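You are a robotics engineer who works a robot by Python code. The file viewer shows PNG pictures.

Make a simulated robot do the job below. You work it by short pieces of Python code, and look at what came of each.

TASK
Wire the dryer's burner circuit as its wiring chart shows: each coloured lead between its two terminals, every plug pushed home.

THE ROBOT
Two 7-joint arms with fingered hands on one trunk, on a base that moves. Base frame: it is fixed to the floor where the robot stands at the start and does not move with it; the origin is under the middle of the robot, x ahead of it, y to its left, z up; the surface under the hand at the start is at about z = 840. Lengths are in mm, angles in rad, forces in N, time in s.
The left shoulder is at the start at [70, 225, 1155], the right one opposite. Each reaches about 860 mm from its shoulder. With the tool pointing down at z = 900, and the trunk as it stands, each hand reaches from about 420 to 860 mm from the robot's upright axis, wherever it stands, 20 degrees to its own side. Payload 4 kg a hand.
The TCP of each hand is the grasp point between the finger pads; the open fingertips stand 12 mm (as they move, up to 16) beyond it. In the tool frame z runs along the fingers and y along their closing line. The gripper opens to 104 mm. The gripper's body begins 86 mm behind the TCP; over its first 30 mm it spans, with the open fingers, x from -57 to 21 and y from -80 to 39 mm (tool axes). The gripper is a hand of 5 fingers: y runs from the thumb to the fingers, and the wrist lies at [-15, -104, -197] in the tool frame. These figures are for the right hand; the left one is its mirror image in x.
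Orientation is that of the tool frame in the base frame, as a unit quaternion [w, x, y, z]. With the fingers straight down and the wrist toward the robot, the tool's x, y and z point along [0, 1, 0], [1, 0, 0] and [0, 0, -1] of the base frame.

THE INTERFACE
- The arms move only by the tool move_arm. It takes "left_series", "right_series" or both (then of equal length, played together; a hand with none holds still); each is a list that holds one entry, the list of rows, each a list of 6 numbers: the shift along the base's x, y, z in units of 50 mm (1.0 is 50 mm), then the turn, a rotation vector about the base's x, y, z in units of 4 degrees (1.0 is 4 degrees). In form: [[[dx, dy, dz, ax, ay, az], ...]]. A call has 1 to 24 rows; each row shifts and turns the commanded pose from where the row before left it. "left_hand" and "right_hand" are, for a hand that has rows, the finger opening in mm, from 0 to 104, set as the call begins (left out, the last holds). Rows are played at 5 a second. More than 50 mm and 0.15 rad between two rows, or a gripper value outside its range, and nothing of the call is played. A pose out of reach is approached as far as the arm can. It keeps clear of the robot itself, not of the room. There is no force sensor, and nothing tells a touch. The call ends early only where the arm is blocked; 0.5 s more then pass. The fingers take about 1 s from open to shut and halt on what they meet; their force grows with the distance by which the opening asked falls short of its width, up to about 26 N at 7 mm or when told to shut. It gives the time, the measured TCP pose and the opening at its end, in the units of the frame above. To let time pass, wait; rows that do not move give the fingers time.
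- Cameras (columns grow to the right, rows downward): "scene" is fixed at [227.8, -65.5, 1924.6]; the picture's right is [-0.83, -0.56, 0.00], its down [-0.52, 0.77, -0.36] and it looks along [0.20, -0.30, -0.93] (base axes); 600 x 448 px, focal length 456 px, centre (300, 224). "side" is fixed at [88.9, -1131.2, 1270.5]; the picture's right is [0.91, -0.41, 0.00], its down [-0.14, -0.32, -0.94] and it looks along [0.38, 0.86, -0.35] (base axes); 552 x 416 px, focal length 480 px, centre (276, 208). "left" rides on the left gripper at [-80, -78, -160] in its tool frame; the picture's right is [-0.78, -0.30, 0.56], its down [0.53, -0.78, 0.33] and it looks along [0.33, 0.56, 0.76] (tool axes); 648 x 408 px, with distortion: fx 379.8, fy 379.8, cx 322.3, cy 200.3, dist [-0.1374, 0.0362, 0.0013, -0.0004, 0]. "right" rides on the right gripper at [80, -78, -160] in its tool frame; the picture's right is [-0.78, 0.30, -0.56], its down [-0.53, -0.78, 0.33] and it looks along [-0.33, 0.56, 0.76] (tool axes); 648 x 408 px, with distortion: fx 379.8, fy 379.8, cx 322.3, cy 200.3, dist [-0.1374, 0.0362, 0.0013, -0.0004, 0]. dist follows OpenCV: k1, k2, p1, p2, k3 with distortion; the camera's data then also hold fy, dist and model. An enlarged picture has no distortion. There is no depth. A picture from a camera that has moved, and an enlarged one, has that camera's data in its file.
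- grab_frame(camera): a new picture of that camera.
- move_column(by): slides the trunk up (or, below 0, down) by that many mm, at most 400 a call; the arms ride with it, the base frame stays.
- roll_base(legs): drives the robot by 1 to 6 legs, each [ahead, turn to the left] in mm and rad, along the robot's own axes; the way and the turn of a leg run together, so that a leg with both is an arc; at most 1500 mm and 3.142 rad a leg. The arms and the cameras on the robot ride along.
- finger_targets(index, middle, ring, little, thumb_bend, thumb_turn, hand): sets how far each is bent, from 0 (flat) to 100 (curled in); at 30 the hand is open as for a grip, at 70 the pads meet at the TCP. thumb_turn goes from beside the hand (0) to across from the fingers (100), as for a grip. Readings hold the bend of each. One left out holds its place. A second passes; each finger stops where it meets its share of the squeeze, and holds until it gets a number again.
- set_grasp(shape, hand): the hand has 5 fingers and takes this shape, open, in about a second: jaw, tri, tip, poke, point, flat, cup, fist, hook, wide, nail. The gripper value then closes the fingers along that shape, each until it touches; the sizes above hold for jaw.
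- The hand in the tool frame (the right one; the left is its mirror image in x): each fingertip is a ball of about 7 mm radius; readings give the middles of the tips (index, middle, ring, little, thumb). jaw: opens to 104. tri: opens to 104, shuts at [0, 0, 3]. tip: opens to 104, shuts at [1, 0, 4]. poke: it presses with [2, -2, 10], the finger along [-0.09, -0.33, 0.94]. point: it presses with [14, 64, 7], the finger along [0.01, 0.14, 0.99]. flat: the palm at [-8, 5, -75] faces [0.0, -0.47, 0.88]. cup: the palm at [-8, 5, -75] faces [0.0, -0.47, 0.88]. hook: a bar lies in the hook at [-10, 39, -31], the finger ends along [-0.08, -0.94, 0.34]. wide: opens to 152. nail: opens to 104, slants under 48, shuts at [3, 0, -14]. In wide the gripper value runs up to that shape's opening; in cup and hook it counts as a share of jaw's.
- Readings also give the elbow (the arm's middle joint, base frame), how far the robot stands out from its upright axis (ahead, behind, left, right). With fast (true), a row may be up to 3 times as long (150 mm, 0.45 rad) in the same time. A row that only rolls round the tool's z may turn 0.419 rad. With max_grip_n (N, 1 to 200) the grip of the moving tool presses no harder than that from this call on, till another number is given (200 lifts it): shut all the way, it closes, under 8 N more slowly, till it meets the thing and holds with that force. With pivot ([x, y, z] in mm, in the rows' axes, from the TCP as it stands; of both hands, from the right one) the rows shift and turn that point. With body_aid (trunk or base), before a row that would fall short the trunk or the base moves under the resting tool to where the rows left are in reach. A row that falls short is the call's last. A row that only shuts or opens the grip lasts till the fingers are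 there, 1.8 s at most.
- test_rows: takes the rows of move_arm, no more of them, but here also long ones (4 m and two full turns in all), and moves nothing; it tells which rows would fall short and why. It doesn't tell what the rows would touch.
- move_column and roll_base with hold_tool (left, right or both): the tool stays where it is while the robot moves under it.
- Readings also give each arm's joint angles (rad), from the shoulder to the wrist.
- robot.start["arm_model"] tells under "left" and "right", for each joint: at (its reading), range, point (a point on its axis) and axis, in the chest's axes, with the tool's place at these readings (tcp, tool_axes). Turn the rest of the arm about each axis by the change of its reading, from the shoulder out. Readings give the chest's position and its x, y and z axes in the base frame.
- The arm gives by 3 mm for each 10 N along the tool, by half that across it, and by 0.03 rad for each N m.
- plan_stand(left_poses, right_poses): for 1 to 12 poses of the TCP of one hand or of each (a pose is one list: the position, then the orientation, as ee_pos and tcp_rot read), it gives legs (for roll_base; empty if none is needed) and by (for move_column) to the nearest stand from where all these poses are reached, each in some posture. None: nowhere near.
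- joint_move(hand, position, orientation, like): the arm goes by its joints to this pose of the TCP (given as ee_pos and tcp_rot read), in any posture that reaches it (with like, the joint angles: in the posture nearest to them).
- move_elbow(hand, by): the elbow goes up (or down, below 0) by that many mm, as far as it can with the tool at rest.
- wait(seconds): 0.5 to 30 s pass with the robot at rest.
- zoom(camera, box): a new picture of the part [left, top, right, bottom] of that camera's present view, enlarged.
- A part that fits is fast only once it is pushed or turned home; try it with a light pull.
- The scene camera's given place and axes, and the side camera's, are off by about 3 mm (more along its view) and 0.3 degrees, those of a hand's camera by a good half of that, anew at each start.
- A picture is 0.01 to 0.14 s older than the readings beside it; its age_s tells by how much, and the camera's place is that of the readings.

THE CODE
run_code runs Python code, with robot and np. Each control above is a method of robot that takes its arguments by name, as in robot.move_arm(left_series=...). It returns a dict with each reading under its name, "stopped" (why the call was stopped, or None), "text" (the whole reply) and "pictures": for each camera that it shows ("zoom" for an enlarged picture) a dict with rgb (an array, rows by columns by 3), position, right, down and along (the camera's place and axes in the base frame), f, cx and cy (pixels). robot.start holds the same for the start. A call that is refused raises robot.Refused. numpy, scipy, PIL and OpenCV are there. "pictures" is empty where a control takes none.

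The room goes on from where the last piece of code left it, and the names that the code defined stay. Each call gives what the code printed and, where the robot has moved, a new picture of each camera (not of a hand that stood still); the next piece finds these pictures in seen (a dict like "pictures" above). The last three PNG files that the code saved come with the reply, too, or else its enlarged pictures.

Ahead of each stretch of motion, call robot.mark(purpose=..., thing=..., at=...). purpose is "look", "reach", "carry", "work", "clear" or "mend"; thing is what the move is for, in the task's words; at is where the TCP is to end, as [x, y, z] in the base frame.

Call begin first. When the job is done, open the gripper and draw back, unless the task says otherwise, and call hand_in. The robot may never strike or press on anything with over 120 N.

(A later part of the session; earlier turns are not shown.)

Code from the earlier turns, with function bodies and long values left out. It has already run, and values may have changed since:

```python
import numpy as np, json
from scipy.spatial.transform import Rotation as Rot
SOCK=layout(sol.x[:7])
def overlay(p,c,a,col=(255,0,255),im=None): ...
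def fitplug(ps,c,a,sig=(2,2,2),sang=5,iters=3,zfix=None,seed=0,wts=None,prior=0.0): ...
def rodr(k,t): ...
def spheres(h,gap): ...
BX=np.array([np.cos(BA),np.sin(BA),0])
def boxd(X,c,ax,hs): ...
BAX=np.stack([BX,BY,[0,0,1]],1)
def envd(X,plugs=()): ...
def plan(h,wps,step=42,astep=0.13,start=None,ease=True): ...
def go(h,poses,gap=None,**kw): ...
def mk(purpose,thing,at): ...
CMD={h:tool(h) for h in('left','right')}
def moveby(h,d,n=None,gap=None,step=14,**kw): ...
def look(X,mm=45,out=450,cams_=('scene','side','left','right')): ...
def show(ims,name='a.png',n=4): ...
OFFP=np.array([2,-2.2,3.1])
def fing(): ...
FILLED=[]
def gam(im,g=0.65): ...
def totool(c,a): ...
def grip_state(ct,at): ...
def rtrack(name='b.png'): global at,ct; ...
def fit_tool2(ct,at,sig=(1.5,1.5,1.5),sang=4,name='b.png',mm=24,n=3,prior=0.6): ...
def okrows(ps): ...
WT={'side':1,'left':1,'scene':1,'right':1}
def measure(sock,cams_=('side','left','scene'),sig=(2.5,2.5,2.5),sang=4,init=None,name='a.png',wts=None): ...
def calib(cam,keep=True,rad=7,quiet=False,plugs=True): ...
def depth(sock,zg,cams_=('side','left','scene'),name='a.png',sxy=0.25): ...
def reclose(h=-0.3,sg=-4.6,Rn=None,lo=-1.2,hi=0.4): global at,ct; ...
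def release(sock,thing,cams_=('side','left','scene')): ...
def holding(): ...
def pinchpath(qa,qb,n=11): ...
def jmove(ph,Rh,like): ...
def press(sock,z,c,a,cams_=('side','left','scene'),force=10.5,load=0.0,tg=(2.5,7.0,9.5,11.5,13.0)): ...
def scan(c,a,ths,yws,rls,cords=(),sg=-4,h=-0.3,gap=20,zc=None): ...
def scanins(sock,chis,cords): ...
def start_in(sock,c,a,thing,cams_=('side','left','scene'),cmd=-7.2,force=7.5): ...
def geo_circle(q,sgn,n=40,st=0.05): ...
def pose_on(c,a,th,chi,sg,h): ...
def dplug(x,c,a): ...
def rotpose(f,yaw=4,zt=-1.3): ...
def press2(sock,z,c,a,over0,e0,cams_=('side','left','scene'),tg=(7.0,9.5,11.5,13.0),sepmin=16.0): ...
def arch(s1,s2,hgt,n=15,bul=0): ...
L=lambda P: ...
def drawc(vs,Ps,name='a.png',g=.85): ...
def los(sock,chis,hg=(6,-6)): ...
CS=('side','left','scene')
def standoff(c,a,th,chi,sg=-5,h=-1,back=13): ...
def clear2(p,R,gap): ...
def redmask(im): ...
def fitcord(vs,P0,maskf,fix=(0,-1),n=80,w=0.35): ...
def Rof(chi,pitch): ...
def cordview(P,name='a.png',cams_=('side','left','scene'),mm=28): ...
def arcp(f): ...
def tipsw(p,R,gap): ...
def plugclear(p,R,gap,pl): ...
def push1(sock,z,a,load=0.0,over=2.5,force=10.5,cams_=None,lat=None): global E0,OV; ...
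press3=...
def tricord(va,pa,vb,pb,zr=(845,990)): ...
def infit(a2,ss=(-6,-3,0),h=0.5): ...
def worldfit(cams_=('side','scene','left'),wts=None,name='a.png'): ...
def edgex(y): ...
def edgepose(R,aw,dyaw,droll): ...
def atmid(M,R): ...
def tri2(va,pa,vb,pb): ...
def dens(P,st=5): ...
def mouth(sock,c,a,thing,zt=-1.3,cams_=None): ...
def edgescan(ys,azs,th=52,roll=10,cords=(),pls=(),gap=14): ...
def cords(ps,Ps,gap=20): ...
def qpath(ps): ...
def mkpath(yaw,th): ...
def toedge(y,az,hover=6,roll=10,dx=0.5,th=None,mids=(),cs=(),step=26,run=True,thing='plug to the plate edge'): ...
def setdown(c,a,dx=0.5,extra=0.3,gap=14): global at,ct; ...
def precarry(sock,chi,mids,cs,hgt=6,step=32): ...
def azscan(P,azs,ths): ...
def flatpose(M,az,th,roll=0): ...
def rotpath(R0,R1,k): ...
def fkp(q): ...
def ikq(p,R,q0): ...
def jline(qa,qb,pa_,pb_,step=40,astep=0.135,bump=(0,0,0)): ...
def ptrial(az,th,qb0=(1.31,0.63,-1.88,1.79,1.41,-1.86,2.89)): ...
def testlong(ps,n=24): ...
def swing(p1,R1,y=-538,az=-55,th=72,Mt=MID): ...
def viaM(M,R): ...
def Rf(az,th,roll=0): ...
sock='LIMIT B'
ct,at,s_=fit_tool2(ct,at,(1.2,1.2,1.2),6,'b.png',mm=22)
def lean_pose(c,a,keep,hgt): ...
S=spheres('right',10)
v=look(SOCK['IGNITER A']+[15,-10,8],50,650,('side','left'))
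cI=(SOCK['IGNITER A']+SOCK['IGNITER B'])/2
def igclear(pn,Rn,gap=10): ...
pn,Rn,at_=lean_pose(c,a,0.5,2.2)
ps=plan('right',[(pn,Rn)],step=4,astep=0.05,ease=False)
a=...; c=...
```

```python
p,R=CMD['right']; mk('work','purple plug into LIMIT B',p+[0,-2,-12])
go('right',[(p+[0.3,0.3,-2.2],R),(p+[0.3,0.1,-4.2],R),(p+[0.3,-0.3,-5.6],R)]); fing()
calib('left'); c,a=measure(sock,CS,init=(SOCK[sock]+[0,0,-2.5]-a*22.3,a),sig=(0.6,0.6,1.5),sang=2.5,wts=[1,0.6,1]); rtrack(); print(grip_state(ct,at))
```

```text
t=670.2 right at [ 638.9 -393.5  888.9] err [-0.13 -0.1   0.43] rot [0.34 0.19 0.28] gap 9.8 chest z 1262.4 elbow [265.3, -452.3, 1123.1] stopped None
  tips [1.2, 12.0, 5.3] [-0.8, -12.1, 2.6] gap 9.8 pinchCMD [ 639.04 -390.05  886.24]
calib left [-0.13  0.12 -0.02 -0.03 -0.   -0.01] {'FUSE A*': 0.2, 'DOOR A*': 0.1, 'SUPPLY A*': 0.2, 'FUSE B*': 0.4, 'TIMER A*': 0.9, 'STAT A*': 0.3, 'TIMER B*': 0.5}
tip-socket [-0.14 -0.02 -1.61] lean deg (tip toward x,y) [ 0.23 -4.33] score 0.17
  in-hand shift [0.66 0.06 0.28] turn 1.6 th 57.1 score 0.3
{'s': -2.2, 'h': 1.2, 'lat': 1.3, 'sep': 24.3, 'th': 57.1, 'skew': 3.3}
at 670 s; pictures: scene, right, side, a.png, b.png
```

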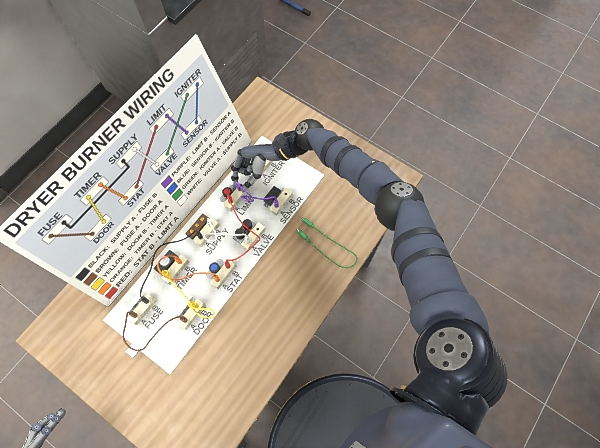

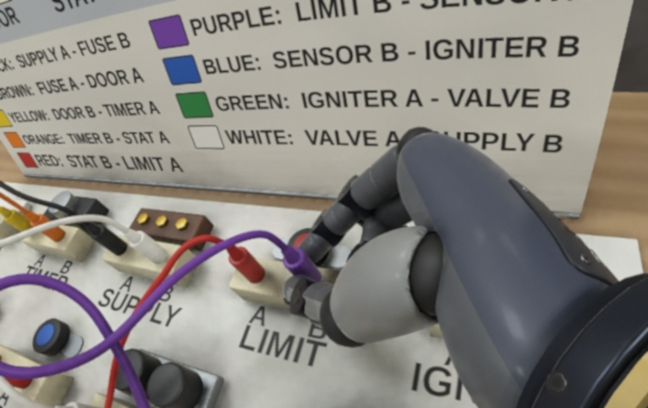

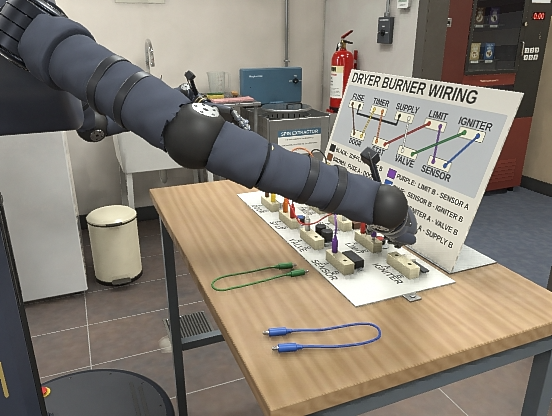

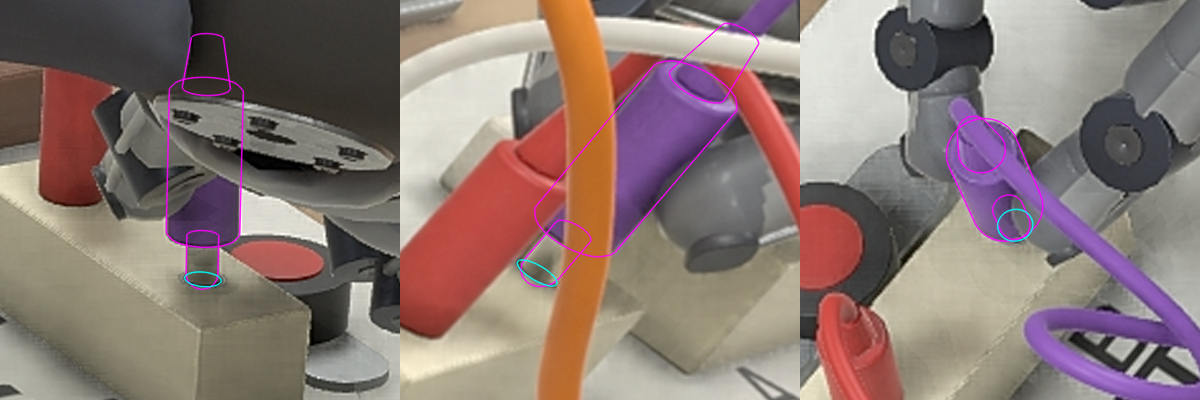

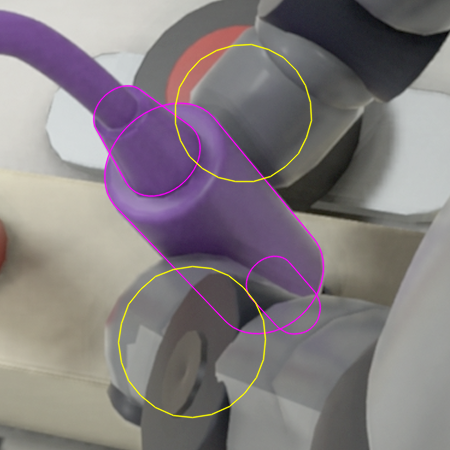

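```python
p,R=CMD['right']; T=SOCK[sock]+OFFP+[0,0,-2]
def rotabout(p,R,T,deg): Q=rodr(np.array([1.,0,0]),np.radians(deg)); return T+Q@(p-T),Q@R
pa_,Ra=rotabout(p,R,T,1.3); pb_,Rb=rotabout(p,R,T,2.2); print(np.round(Rb@R.T@a,3),igclear(pb_-[0,0,3.6],Rb))
E0=-0.3
go('right',[(p,R),(pa_+[0,-0.5,-2.4],Ra),(pb_+[0,-0.9,-5.0],Rb),(pb_+[0,-1.0,-7.2],Rb)],gap=0,max_grip_n=11); fing()
calib('left'); WT['left']=0.6; z,c,a=depth(sock,-4.5,CS); rtrack(); print(grip_state(ct,at))
```

```text
[ 0.   -0.04 -1.  ] (np.float64(-0.2), np.float64(13.0), array([ 651., -451.,  871.]))
t=671.5 right at [ 638.9 -395.1  884. ] err [-0.13  0.23  2.78] rot [0.61 0.21 0.25] gap 9.7 chest z 1263.3 elbow [281.0, -434.3, 1116.5] stopped None
  tips [2.1, 9.3, 2.5] [-0.3, -11.0, 2.6] gap 9.7 pinchCMD [ 639.04 -391.9   879.12]
calib left [-0.28  0.22 -0.11 -0.02 -0.02 -0.02] {'FUSE A*': 0.2, 'DOOR A*': 0.2, 'SUPPLY A*': 0.2, 'FUSE B*': 0.3, 'TIMER A*': 0.8, 'STAT A*': 0.3, 'TIMER B*': 0.5}
depth: tip-socket [ 0.05 -0.04 -4.45] lean [ 1.93 -1.84] score 0.11
  in-hand shift [ 1.84 -0.31  1.  ] turn 0.9 th 57.8 score 0.26
{'s': -2.4, 'h': 3.9, 'lat': 1.6, 'sep': 20.4, 'th': 57.8, 'skew': 3.9}
at 672 s; pictures: scene, right, side, a.png, b.png
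```

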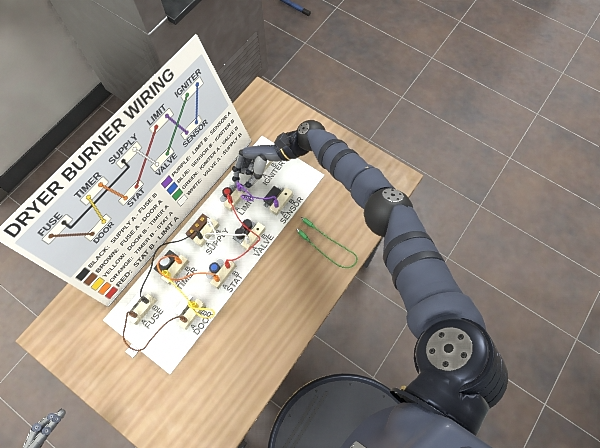

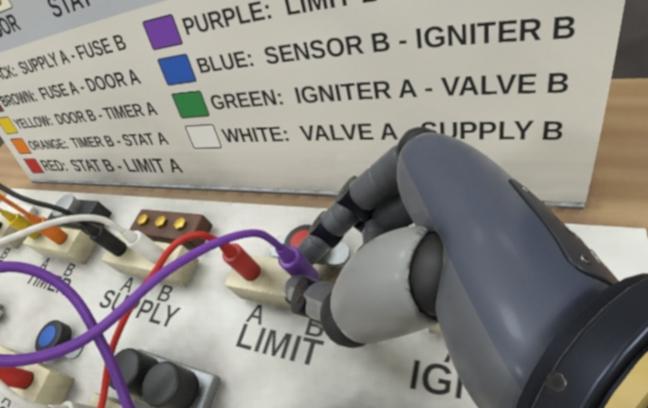

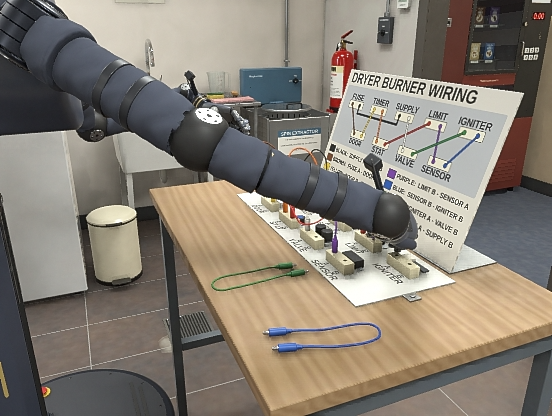

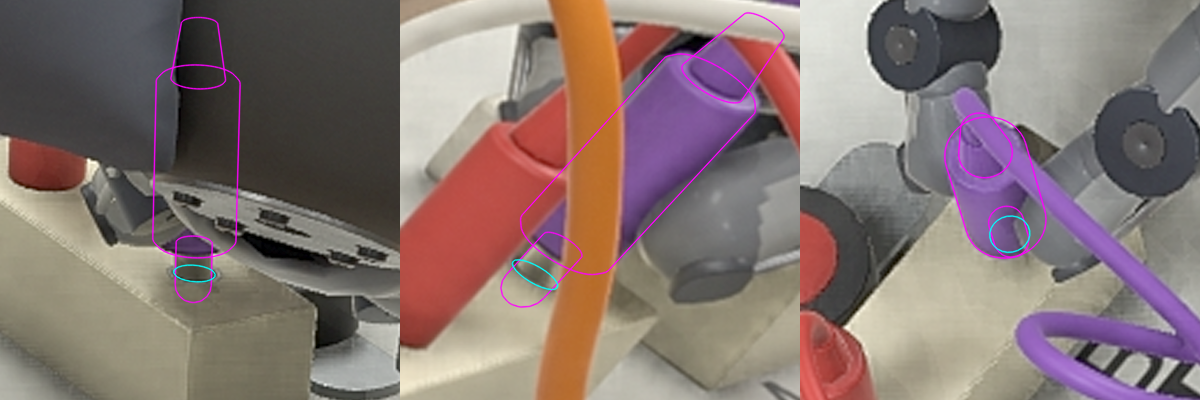

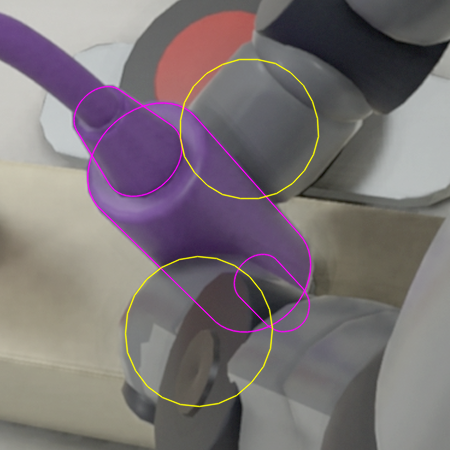

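```python
mk('reach','purple plug standing in LIMIT B',CMD['right'][0]+[0,4,6])
moveby('right',[0,0,2.0],1,gap=19); fing()
calib('left'); z,c,a=depth(sock,-4.5,CS)
ct,at,s_=fit_tool2(ct,at,(1.5,1.5,1.5),5,'b.png',mm=24); g=grip_state(ct,at); print(g,round(s_,2))
```

```text
t=672.2 right at [ 639.6 -395.5  882. ] err [ 0.57 -0.17 -1.22] rot [0.28 0.32 0.23] gap 12.1 chest z 1262.2 elbow [274.0, -435.4, 1113.7] stopped None
  tips [1.5, 12.0, 3.0] [-1.0, -13.4, 3.1] gap 12.1 pinchCMD [ 639.04 -391.9   881.12]
calib left [ 0.08 -0.09 -0.18  0.   -0.01  0.04] {'FUSE A*': 0.1, 'DOOR A*': 0.1, 'SUPPLY A*': 0.2, 'FUSE B*': 0.3, 'TIMER A*': 0.8, 'STAT A*': 0.4, 'TIMER B*': 0.5}
depth: tip-socket [ 0.07 -0.07 -4.13] lean [ 2.53 -3.92] score 0.12
{'s': -0.4, 'h': 4.3, 'lat': 1.6, 'sep': 25.5, 'th': 59.2, 'skew': 4.1} 0.33
at 672 s; pictures: scene, right, side, a.png, b.png
```

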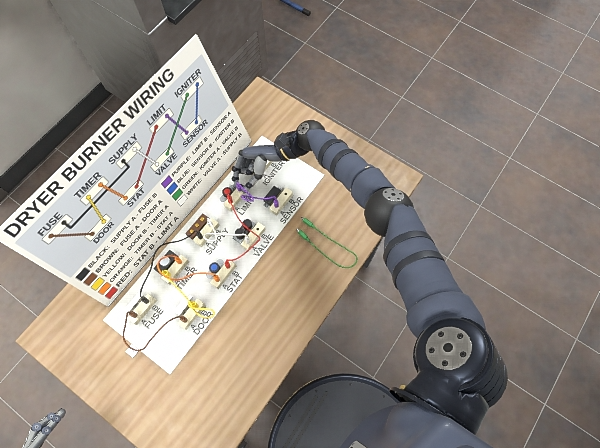

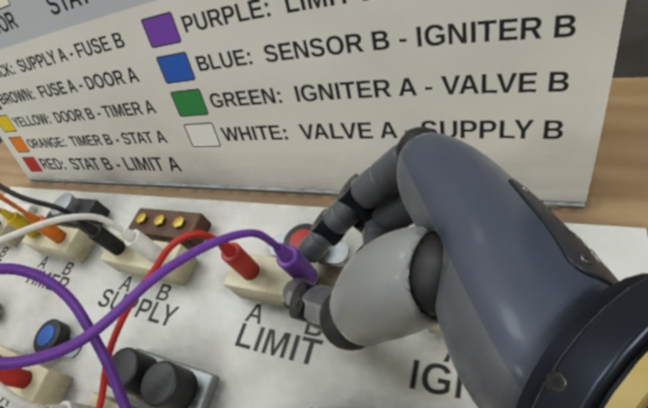

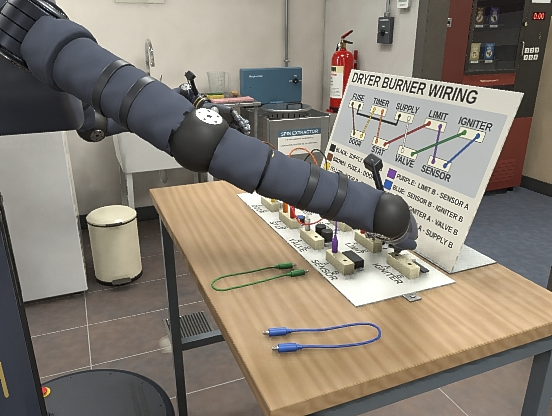

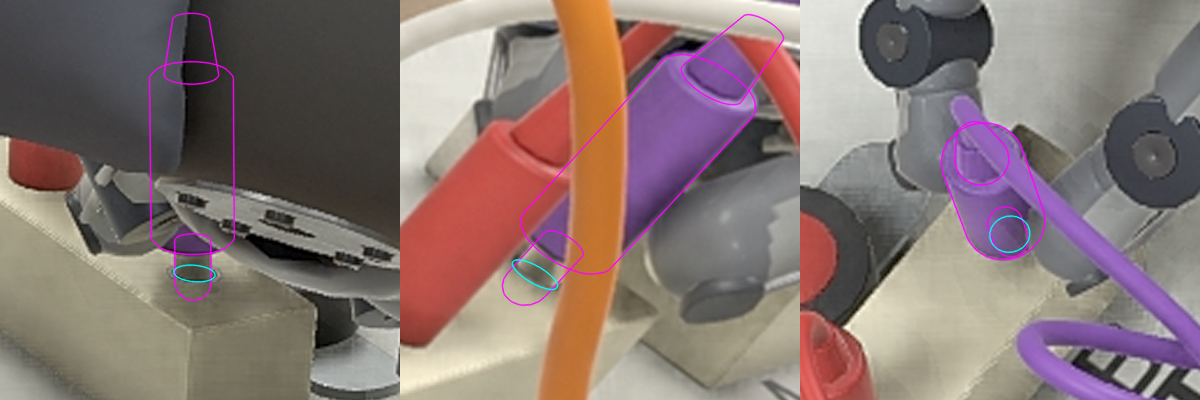

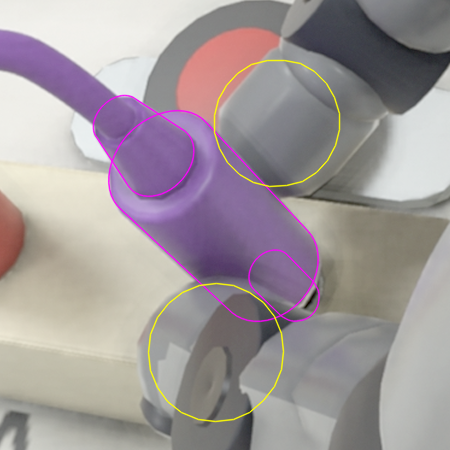

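```python
p,R=CMD['right']; Rn=R@rodr(np.array([0,1.,0]),np.radians(10.5)); an=Rn.T@R@at; print('new th',np.degrees(np.arctan2(-an[0],an[2])))
if np.degrees(np.arctan2(-an[0],an[2]))>59: Rn=R@rodr(np.array([0,1.,0]),np.radians(-10.5)); an=Rn.T@R@at; print('new th',np.degrees(np.arctan2(-an[0],an[2])))
moveby('right',[0,0,1.0],1); ct=ct-R.T@np.array([0,0,1.0]); fing()
g=reclose(h=-1.3,sg=-5.5,Rn=Rn,lo=-2.4,hi=-0.4)
```

```text
new th 69.70823787009128
new th 48.70823787009127
t=673.0 right at [ 638.7 -394.9  883.9] err [-0.33  0.43 -0.32] rot [0.14 0.33 0.23] gap 16.9 chest z 1262.3 elbow [276.7, -436.8, 1116.7] stopped None
  tips [0.6, 16.4, 4.2] [0.6, -17.4, 2.2] gap 16.9 pinchCMD [ 639.04 -391.9   882.12]
t=674.1 right at [ 641.  -390.3  888.6] err [ 0.1  -0.83  0.19] rot [ 0.17  0.3  -0.02] gap 17.7 chest z 1262.3 elbow [253.6, -467.4, 1130.3] stopped None
astride {'s': -6.6, 'h': -1.8, 'lat': -1.1, 'sep': 34.9, 'th': 48.1, 'skew': 4.0} 0.31
t=675.6 right at [ 640.9 -390.   888.4] err [ 0.   -0.53 -0.01] rot [0.43 0.19 0.02] gap 6.6 chest z 1262.3 elbow [253.6, -467.4, 1130.3] stopped None
  tips [1.9, 8.3, 3.7] [-1.0, -11.6, 3.0] gap 6.6 pinchCMD [ 640.86 -386.48  885.73]
closed {'s': -5.4, 'h': -3.2, 'lat': 1.8, 'sep': 20.1, 'th': 46.0, 'skew': 2.0} 0.26
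at 676 s; pictures: scene, right, side, a.png, b.png
```

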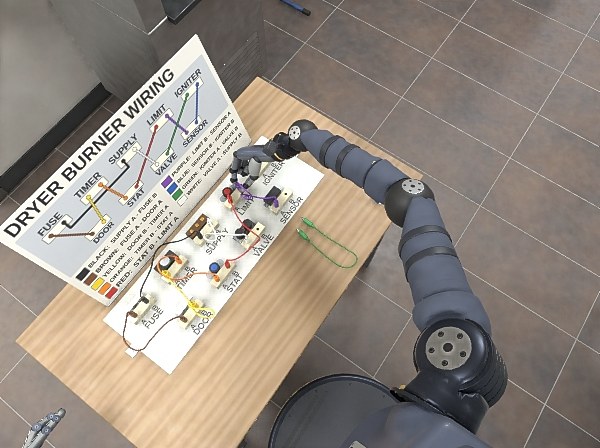

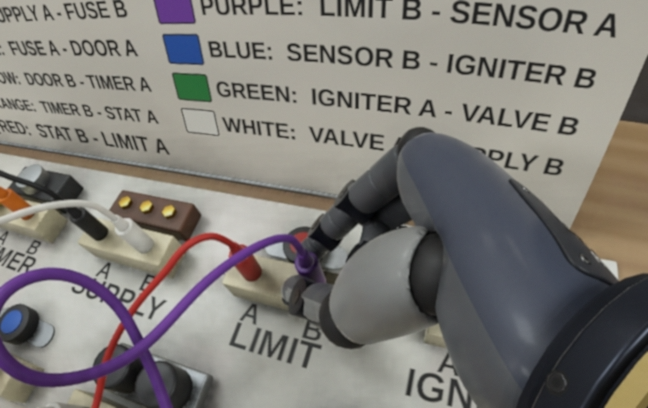

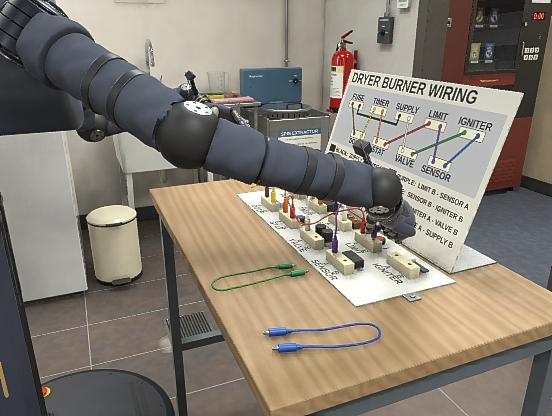

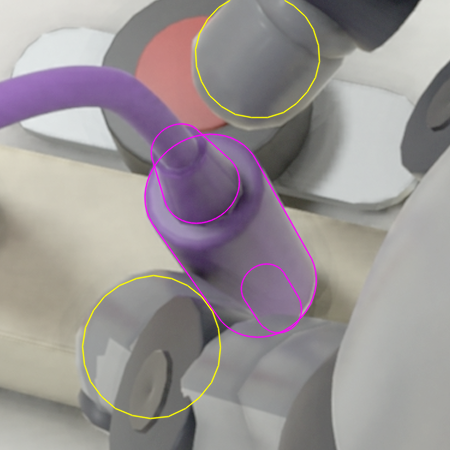

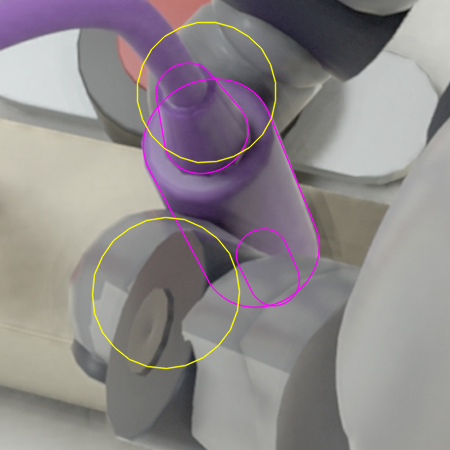

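```python
calib('left'); z,c,a=depth(sock,-4.3,CS); p,R=CMD['right']; print(igclear(p-[0,0,5.5],R))
```

```text
calib left [ 0.11 -0.05  0.01  0.    0.   -0.01] {'FUSE A*': 0.2, 'DOOR A*': 0.1, 'SUPPLY A*': 0.2, 'FUSE B*': 0.3, 'TIMER A*': 0.9, 'STAT A*': 0.3, 'TIMER B*': 0.4}
depth: tip-socket [-0.09  0.01 -3.95] lean [-1.37 -1.9 ] score 0.16
(np.float64(9.4), np.float64(13.0), array([ 648., -445.,  881.]))
at 676 s; pictures: a.png
```

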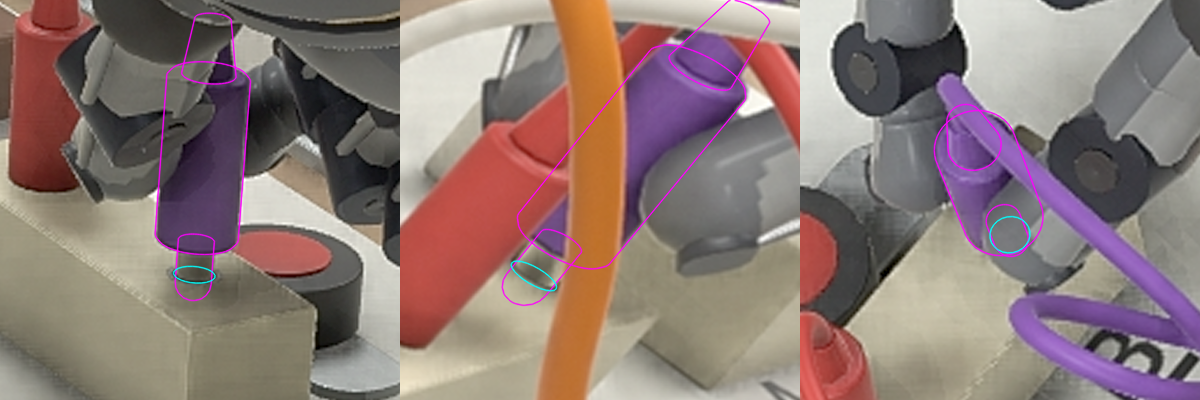

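```python
zz=press3(sock,z,c,a,load=0.0,cams_=CS,tg=(6.0,8.5,10.5,12.5))
```

```text
t=676.7 right at [ 640.2 -386.9  884. ] err [-0.22  3.23  3.69] rot [0.53 0.08 0.06] gap 6.6 chest z 1263.0 elbow [254.4, -462.7, 1126.2] stopped None
  tips [2.4, 2.0, 0.7] [2.1, -6.2, 0.7] gap 6.6 pinchCMD [ 640.38 -387.14  877.63]
depth: tip-socket [-0.03  0.37 -3.82] lean [-1.75  9.64] score 0.12
  in-hand shift [ 0.43 -0.46  0.43] turn 0.4 th 45.8 score 0.08
SLIP
at 677 s; pictures: scene, right, side, a.png, b.png
```

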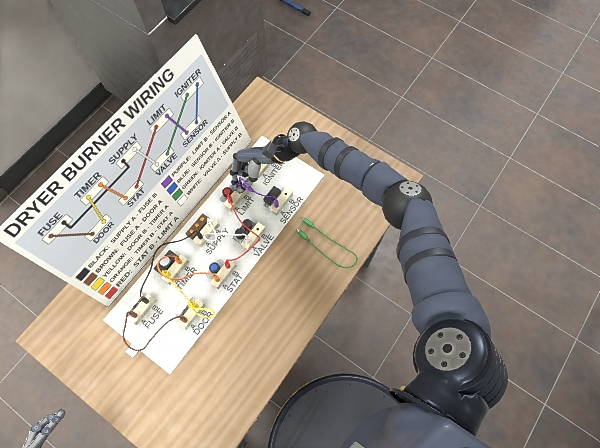

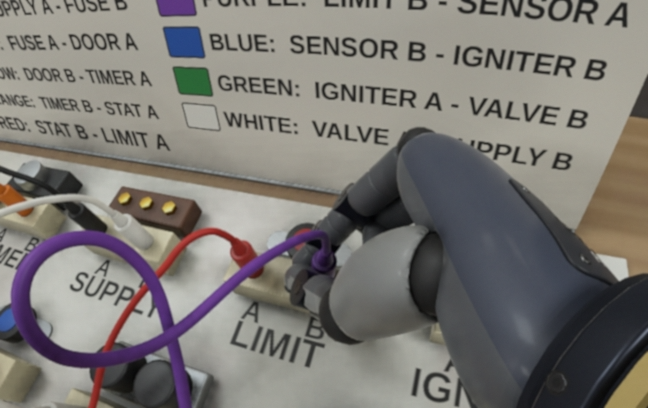

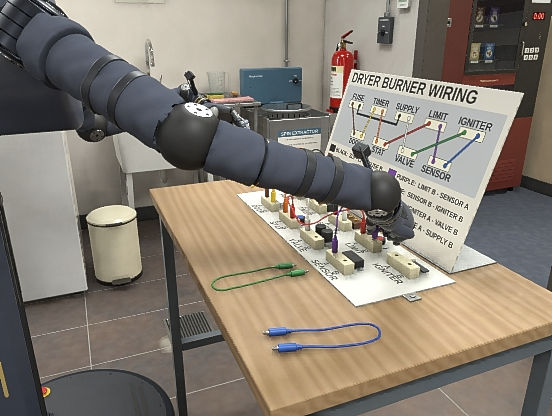

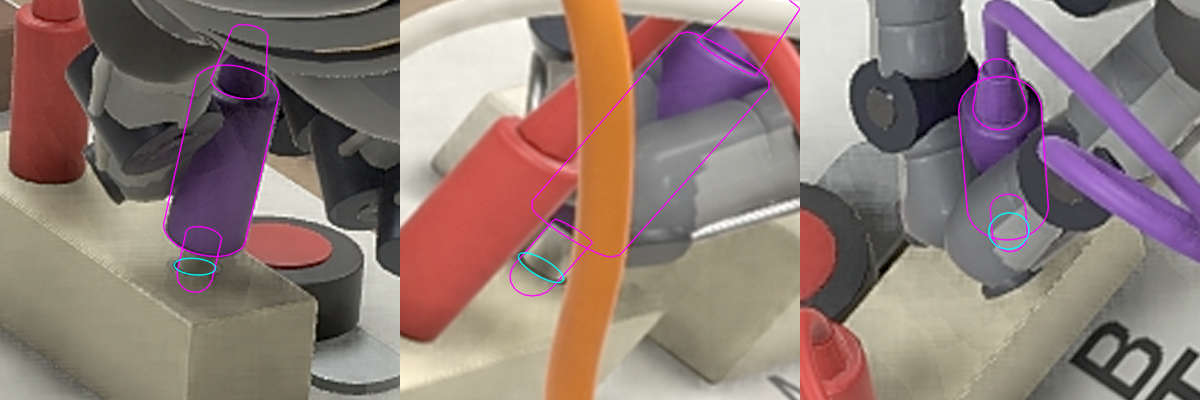

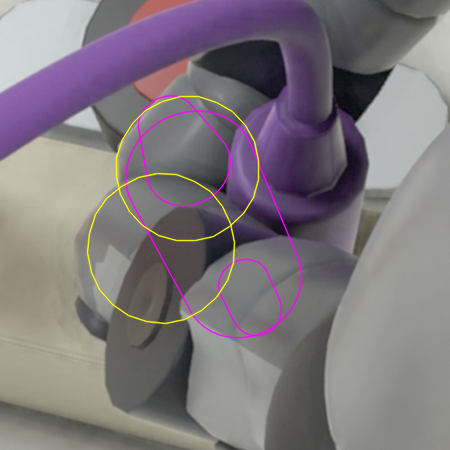

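```python
mk('mend','purple plug standing in LIMIT B',CMD['right'][0]+[0,-2,7])
p,R=CMD['right']; go('right',[(p+[0,0.5,3],R),(p+[0,0,5],R),(p+[0,-1,7],R)],gap=20); fing()
calib('left'); vs=look(SOCK[sock]+[0,0,14],30,450,CS)
res=[fitplug(vs,SOCK[sock]+[0,0,-3.8]-np.array([lx,ly,-1.])*22.3,np.array([lx,ly,-1.])/np.linalg.norm([lx,ly,1]),(0.4,0.4,1.2),4,wts=[1,0.6,1],piv=SOCK[sock],prior=0.5) for lx,ly in((0,0),(0,0.12),(0,-0.1))]
res.sort(key=lambda r:-r[2]); c,a,s_=res[0]; print(c+a*22.3-SOCK[sock],np.degrees(a[:2]),s_); show([overlay(q,c,a,im=gam(q['rgb'],.75)) for q in vs],'a.png')
ct,at=totool(c,a); ct,at,s_=fit_tool2(ct,at,(1.5,1.5,1.5),3,'b.png',mm=24); g=grip_state(ct,at); print(g,round(s_,2))
```

```text
t=677.8 right at [ 639.7 -390.8  886.3] err [-0.72  0.33 -1.01] rot [ 0.35  0.17 -0.16] gap 22.8 chest z 1264.3 elbow [251.5, -466.4, 1130.5] stopped None
  tips [0.6, 19.0, 4.4] [-0.4, -18.9, 3.1] gap 22.8 pinchCMD [ 640.38 -388.14  884.63]
calib left [ 0.08 -0.04 -0.01 -0.   -0.   -0.01] {'FUSE A*': 0.2, 'DOOR A*': 0.1, 'SUPPLY A*': 0.2, 'FUSE B*': 0.3, 'TIMER A*': 0.9, 'STAT A*': 0.3, 'TIMER B*': 0.4}
[ 0.1   0.16 -3.32] [2.56 5.81] 0.20987962253818768
{'s': 0.4, 'h': -5.9, 'lat': -2.3, 'sep': 37.9, 'th': 37.2, 'skew': 3.8} 0.36
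at 678 s; pictures: scene, right, side, a.png, b.png
```

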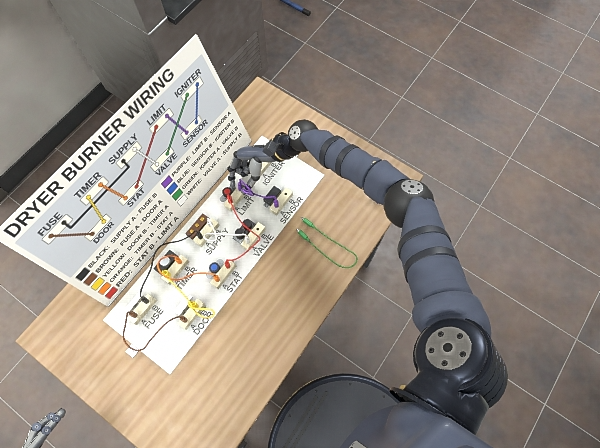

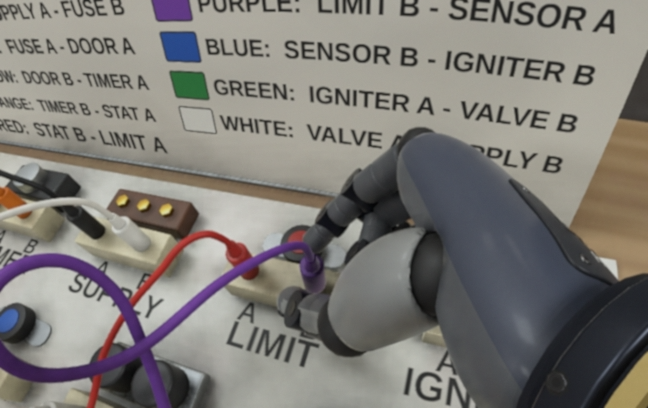

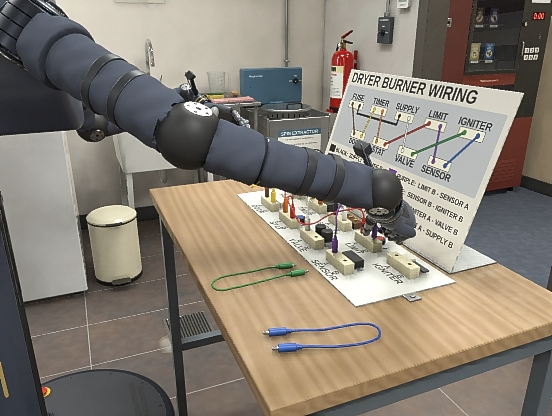

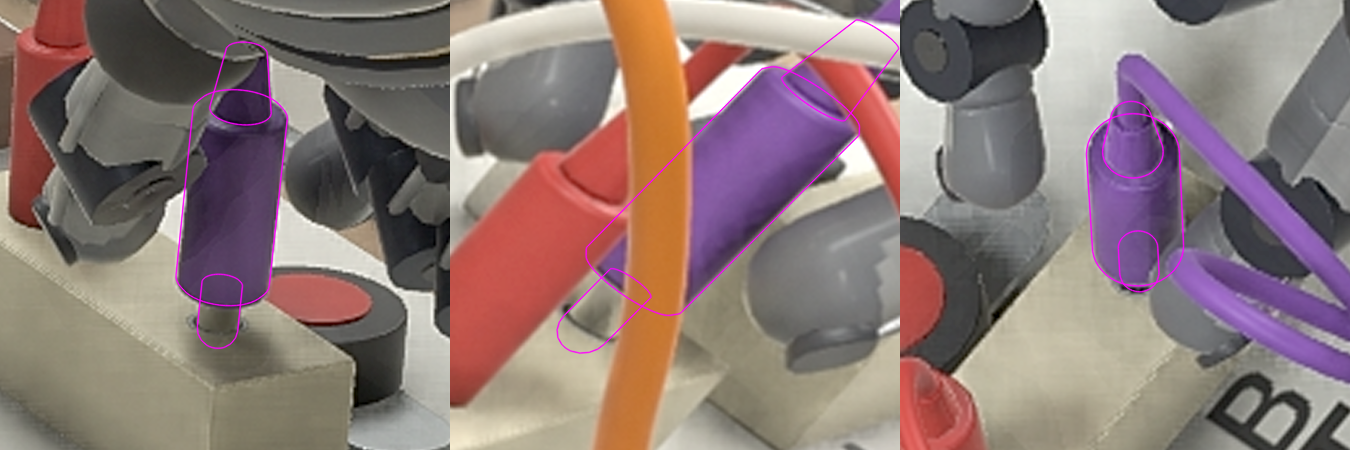

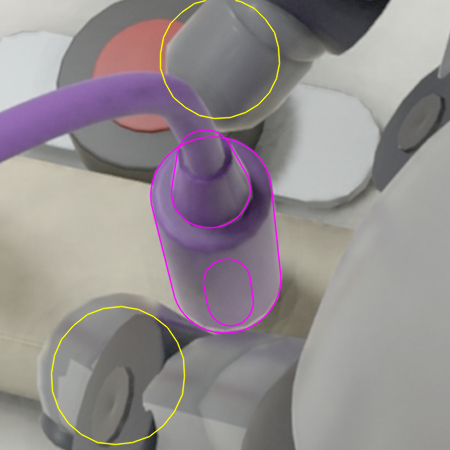

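```python
g=reclose(h=-0.1,sg=-5.0,lo=-0.9,hi=0.4); print(ct+at*g['s'] if g else None)
calib('left'); z,c,a=depth(sock,-3.4,CS)
```

```text
t=678.9 right at [ 640.6 -397.9  891.3] err [ 1.53 -0.18 -0.5 ] rot [ 0.5   0.17 -0.16] gap 18.5 chest z 1264.3 elbow [251.0, -468.0, 1130.7] stopped None
astride {'s': -4.6, 'h': 1.2, 'lat': -0.7, 'sep': 36.5, 'th': 37.1, 'skew': 4.0} 0.32
t=679.5 right at [ 639.8 -396.9  892.4] err [ 0.68 -0.35  0.5 ] rot [0.25 0.16 0.1 ] gap 18.5 chest z 1264.3 elbow [251.3, -468.0, 1132.6] stopped None
astride {'s': -4.5, 'h': -0.3, 'lat': -0.4, 'sep': 36.5, 'th': 37.2, 'skew': 4.1} 0.33
t=681.0 right at [ 639.5 -397.2  892.2] err [ 0.38 -0.65  0.3 ] rot [0.25 0.16 0.1 ] gap 5.2 chest z 1264.3 elbow [251.3, -468.0, 1132.6] stopped None
  tips [2.1, 10.6, 3.5] [-0.1, -10.5, 3.3] gap 5.2 pinchCMD [ 639.08 -393.56  889.21]
closed {'s': -5.0, 'h': -0.5, 'lat': -0.7, 'sep': 21.2, 'th': 39.6, 'skew': -2.0} 0.24
[ 0.63 -0.15  3.08]
calib left [ 0.04 -0.07  0.03  0.01  0.01  0.  ] {'FUSE A*': 0.1, 'DOOR A*': 0.2, 'SUPPLY A*': 0.2, 'FUSE B*': 0.4, 'TIMER A*': 1.0, 'STAT A*': 0.3, 'TIMER B*': 0.5}
depth: tip-socket [-0.09  0.03 -3.54] lean [-1.16  4.71] score 0.17
at 681 s; pictures: scene, right, side, b.png, a.png
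```

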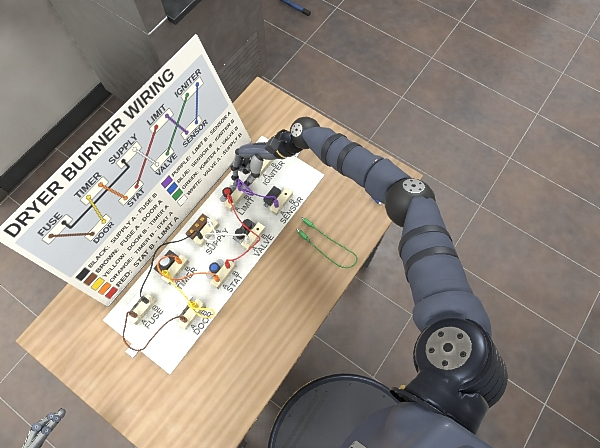

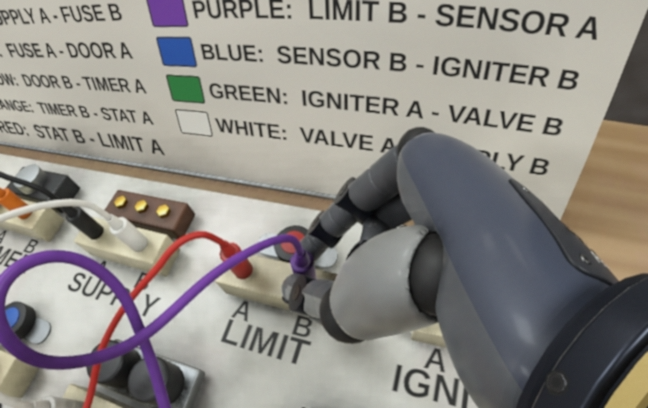

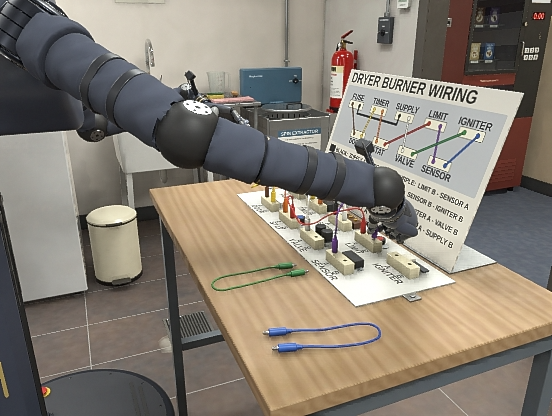

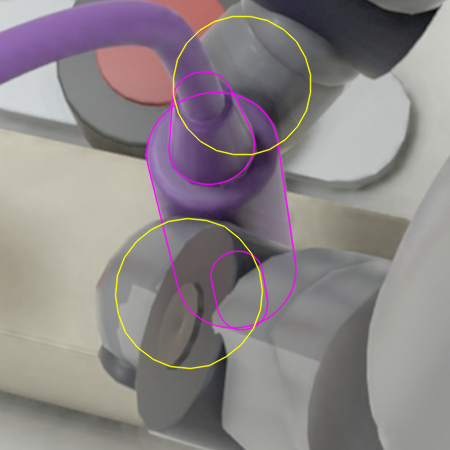

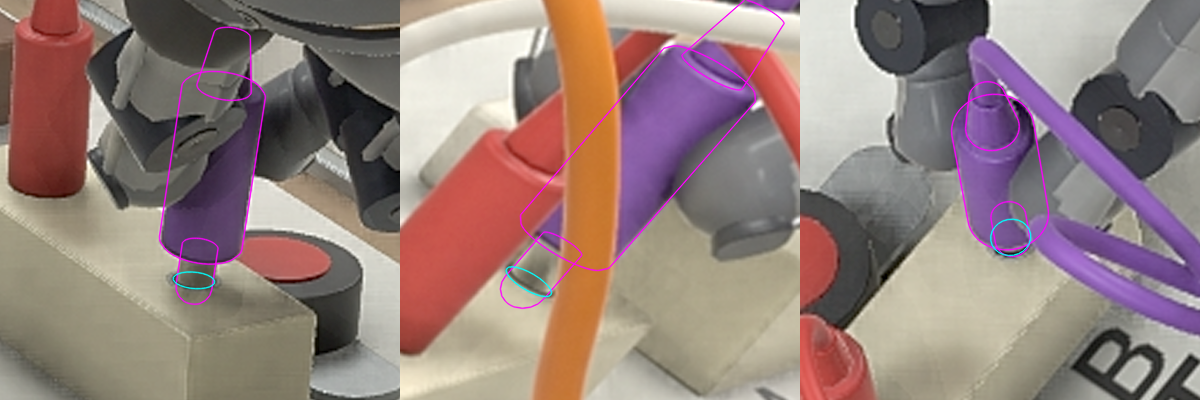

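```python
p,R=CMD['right']; mk('work','purple plug into LIMIT B',p+[-0.5,2,-6])
go('right',[(p+[-0.5,1.9,-0.6],R)],gap=0,max_grip_n=10.5)
z,c,a=push1(sock,z-0.3,a,load=0.3,over=2.0,lat=np.array([0,0.2]))
```

```text
t=681.7 right at [ 639.4 -394.3  890.7] err [ 0.78  0.35 -0.6 ] rot [ 0.32 -0.07  0.01] gap 5.6 chest z 1264.3 elbow [250.4, -467.6, 1130.8] stopped None
t=682.6 right at [ 638.6 -394.4  888. ] err [-0.02  0.05  4.11] rot [ 0.6  -0.09 -0.18] gap 6.1 chest z 1263.6 elbow [254.4, -465.3, 1127.3] stopped None
  tips [1.5, 11.4, 4.2] [1.3, -10.4, 2.7] gap 6.1 pinchCMD [ 638.58 -391.46  881.2 ]
depth: tip-socket [-0.06 -0.09 -4.82] lean [-1.38  1.37] score 0.15
  in-hand shift [ 0.08  0.72 -0.29] turn 3.6 th 43.2 score 0.22
{'s': -4.8, 'h': -0.7, 'lat': 0.0, 'sep': 21.9, 'th': 43.2, 'skew': -1.9}
at 683 s; pictures: scene, side, a.png, b.png
```

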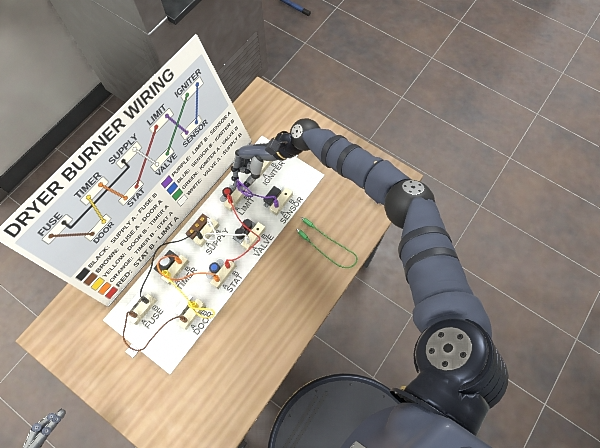

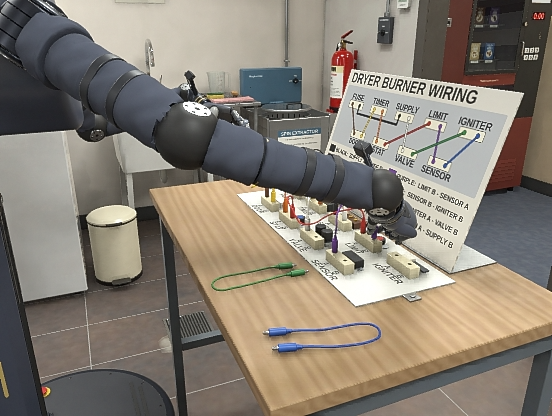

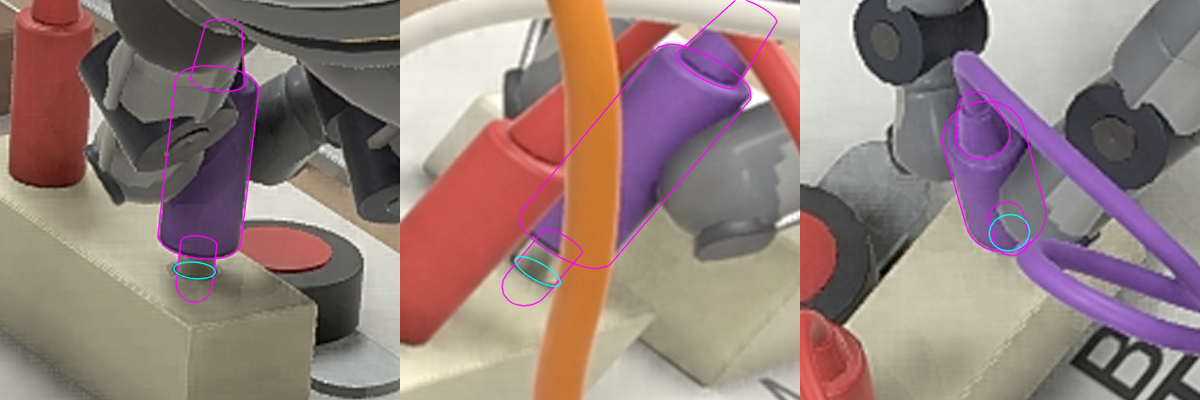

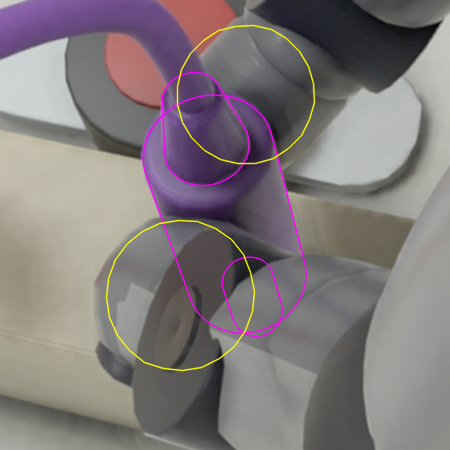

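```python
zz=press2(sock,z,c,a,2.0,E0,CS,tg=(6.5,9.0,11.0,13.0))
calib('left'); z,c,a=depth(sock,-9.4,CS)
```

```text
t=683.5 right at [ 639.3 -393.8  883.9] err [0.97 0.37 4.51] rot [ 0.49 -0.19 -0.13] gap 6.1 chest z 1263.5 elbow [252.8, -461.9, 1122.0] stopped None
depth: tip-socket [-0.39 -0.12 -8.16] lean [-3.18 -1.64] score 0.14
  in-hand shift [0.52 0.28 0.12] turn 2.8 th 45.7 score 0.24
  overtravel 6.5 sep 22.2 dx -0.4
t=684.0 right at [ 639.  -394.6  882.5] err [ 1.34 -0.09  5.61] rot [ 0.49 -0.19 -0.13] gap 6.1 chest z 1263.5 elbow [252.7, -461.2, 1126.2] stopped None
depth: tip-socket [-0.37 -0.23 -9.8 ] lean [-1.72 -1.33] score 0.13
  in-hand shift [-0.5  -0.33 -0.08] turn 2.9 th 48.1 score 0.26
  overtravel 9.0 sep 22.2 dx -0.4
t=685.2 right at [ 638.3 -393.7  886.1] err [ 0.64  0.81 -1.13] rot [ 0.24  0.22 -0.05] gap 5.6 chest z 1263.7 elbow [251.3, -466.2, 1130.2] stopped None
  tips [1.5, 11.4, 4.2] [-1.7, -11.0, 3.1] gap 5.6 pinchCMD [ 637.62 -391.52  884.54]
depth: tip-socket [ 0.49  0.28 -9.59] lean [1.9  1.83] score 0.14
after pull -9.59
calib left [ 0.3   0.03 -0.1   0.    0.02  0.03] {'FUSE A*': 0.2, 'DOOR A*': 0.1, 'SUPPLY A*': 0.2, 'FUSE B*': 0.3, 'TIMER A*': 0.8, 'STAT A*': 0.4, 'TIMER B*': 0.4}
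depth: tip-socket [-0.03 -0.09 -9.49] lean [0.42 0.39] score 0.13
at 685 s; pictures: scene, right, side, b.png, a.png
```

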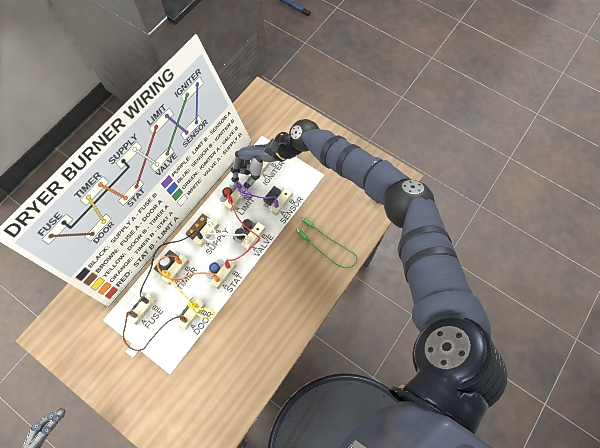

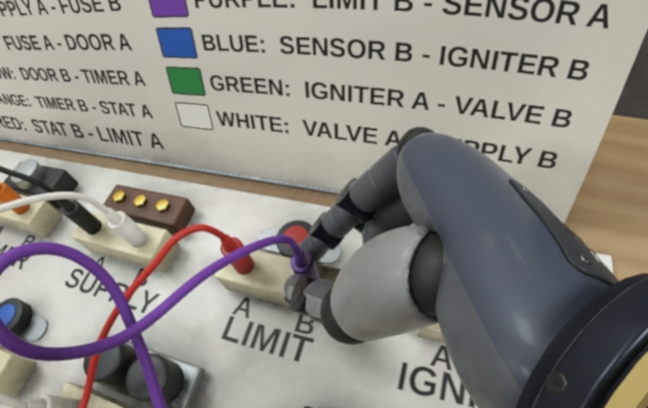

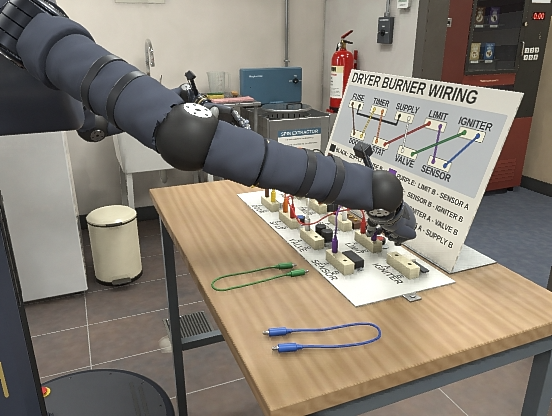

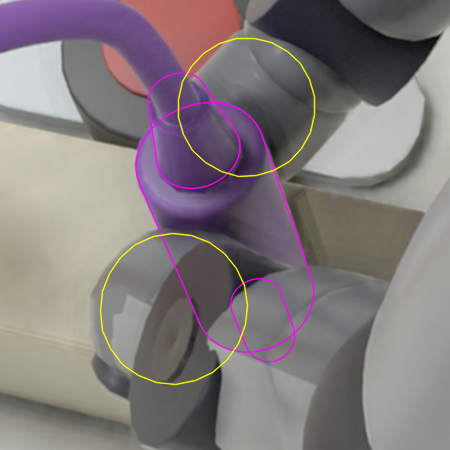

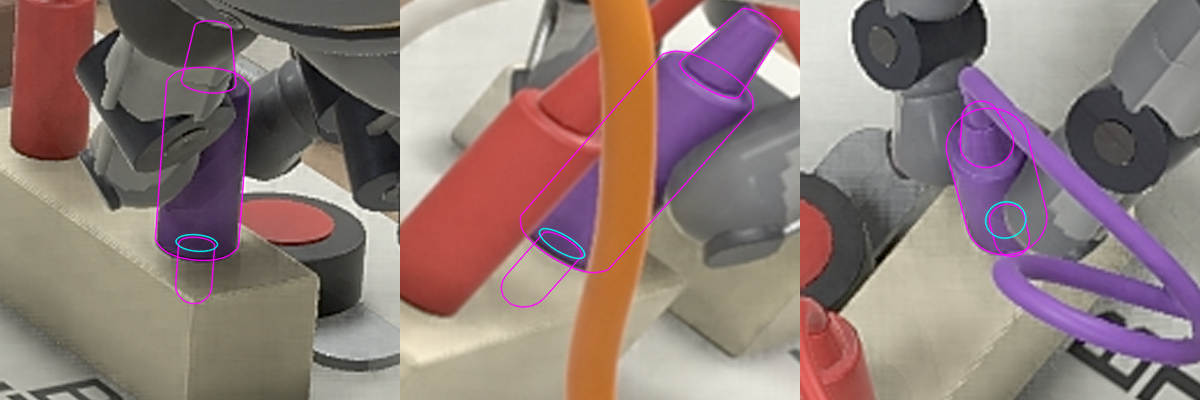

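```python
z=release(sock,'purple plug',CS); SKIP=[]; WT['left']=1; print(FILLED[-3:])
calib('left')
vS=look(np.array([575,-375,920.]),110,900,('scene',))[0]; vL=look(np.array([580,-375,930.]),100,900,('left',))[0]; vD=look(np.array([570,-380,920.]),110,900,('side',))[0]
show([gam(vS['rgb'],.8),gam(vL['rgb'],.8)],'a.png'); show([gam(vD['rgb'],.8)],'b.png')
```

```text
t=686.9 right at [ 638.4 -394.6  886.4] err [ 0.74 -0.09 -0.83] rot [ 0.24  0.22 -0.05] gap 20.6 chest z 1263.7 elbow [250.8, -465.8, 1128.8] stopped None
depth: tip-socket [-0.05 -0.31 -9.73] lean [-0.01 -1.08] score 0.18
['LIMIT A', 'SENSOR A', 'LIMIT B']
calib left [-0.21 -0.14  0.01 -0.01 -0.02 -0.03] {'FUSE A*': 0.1, 'DOOR A*': 0.1, 'SUPPLY A*': 0.2, 'FUSE B*': 0.3, 'TIMER A*': 1.0, 'STAT A*': 0.3, 'TIMER B*': 0.5}
at 687 s; pictures: scene, right, side, a.png, b.png
```

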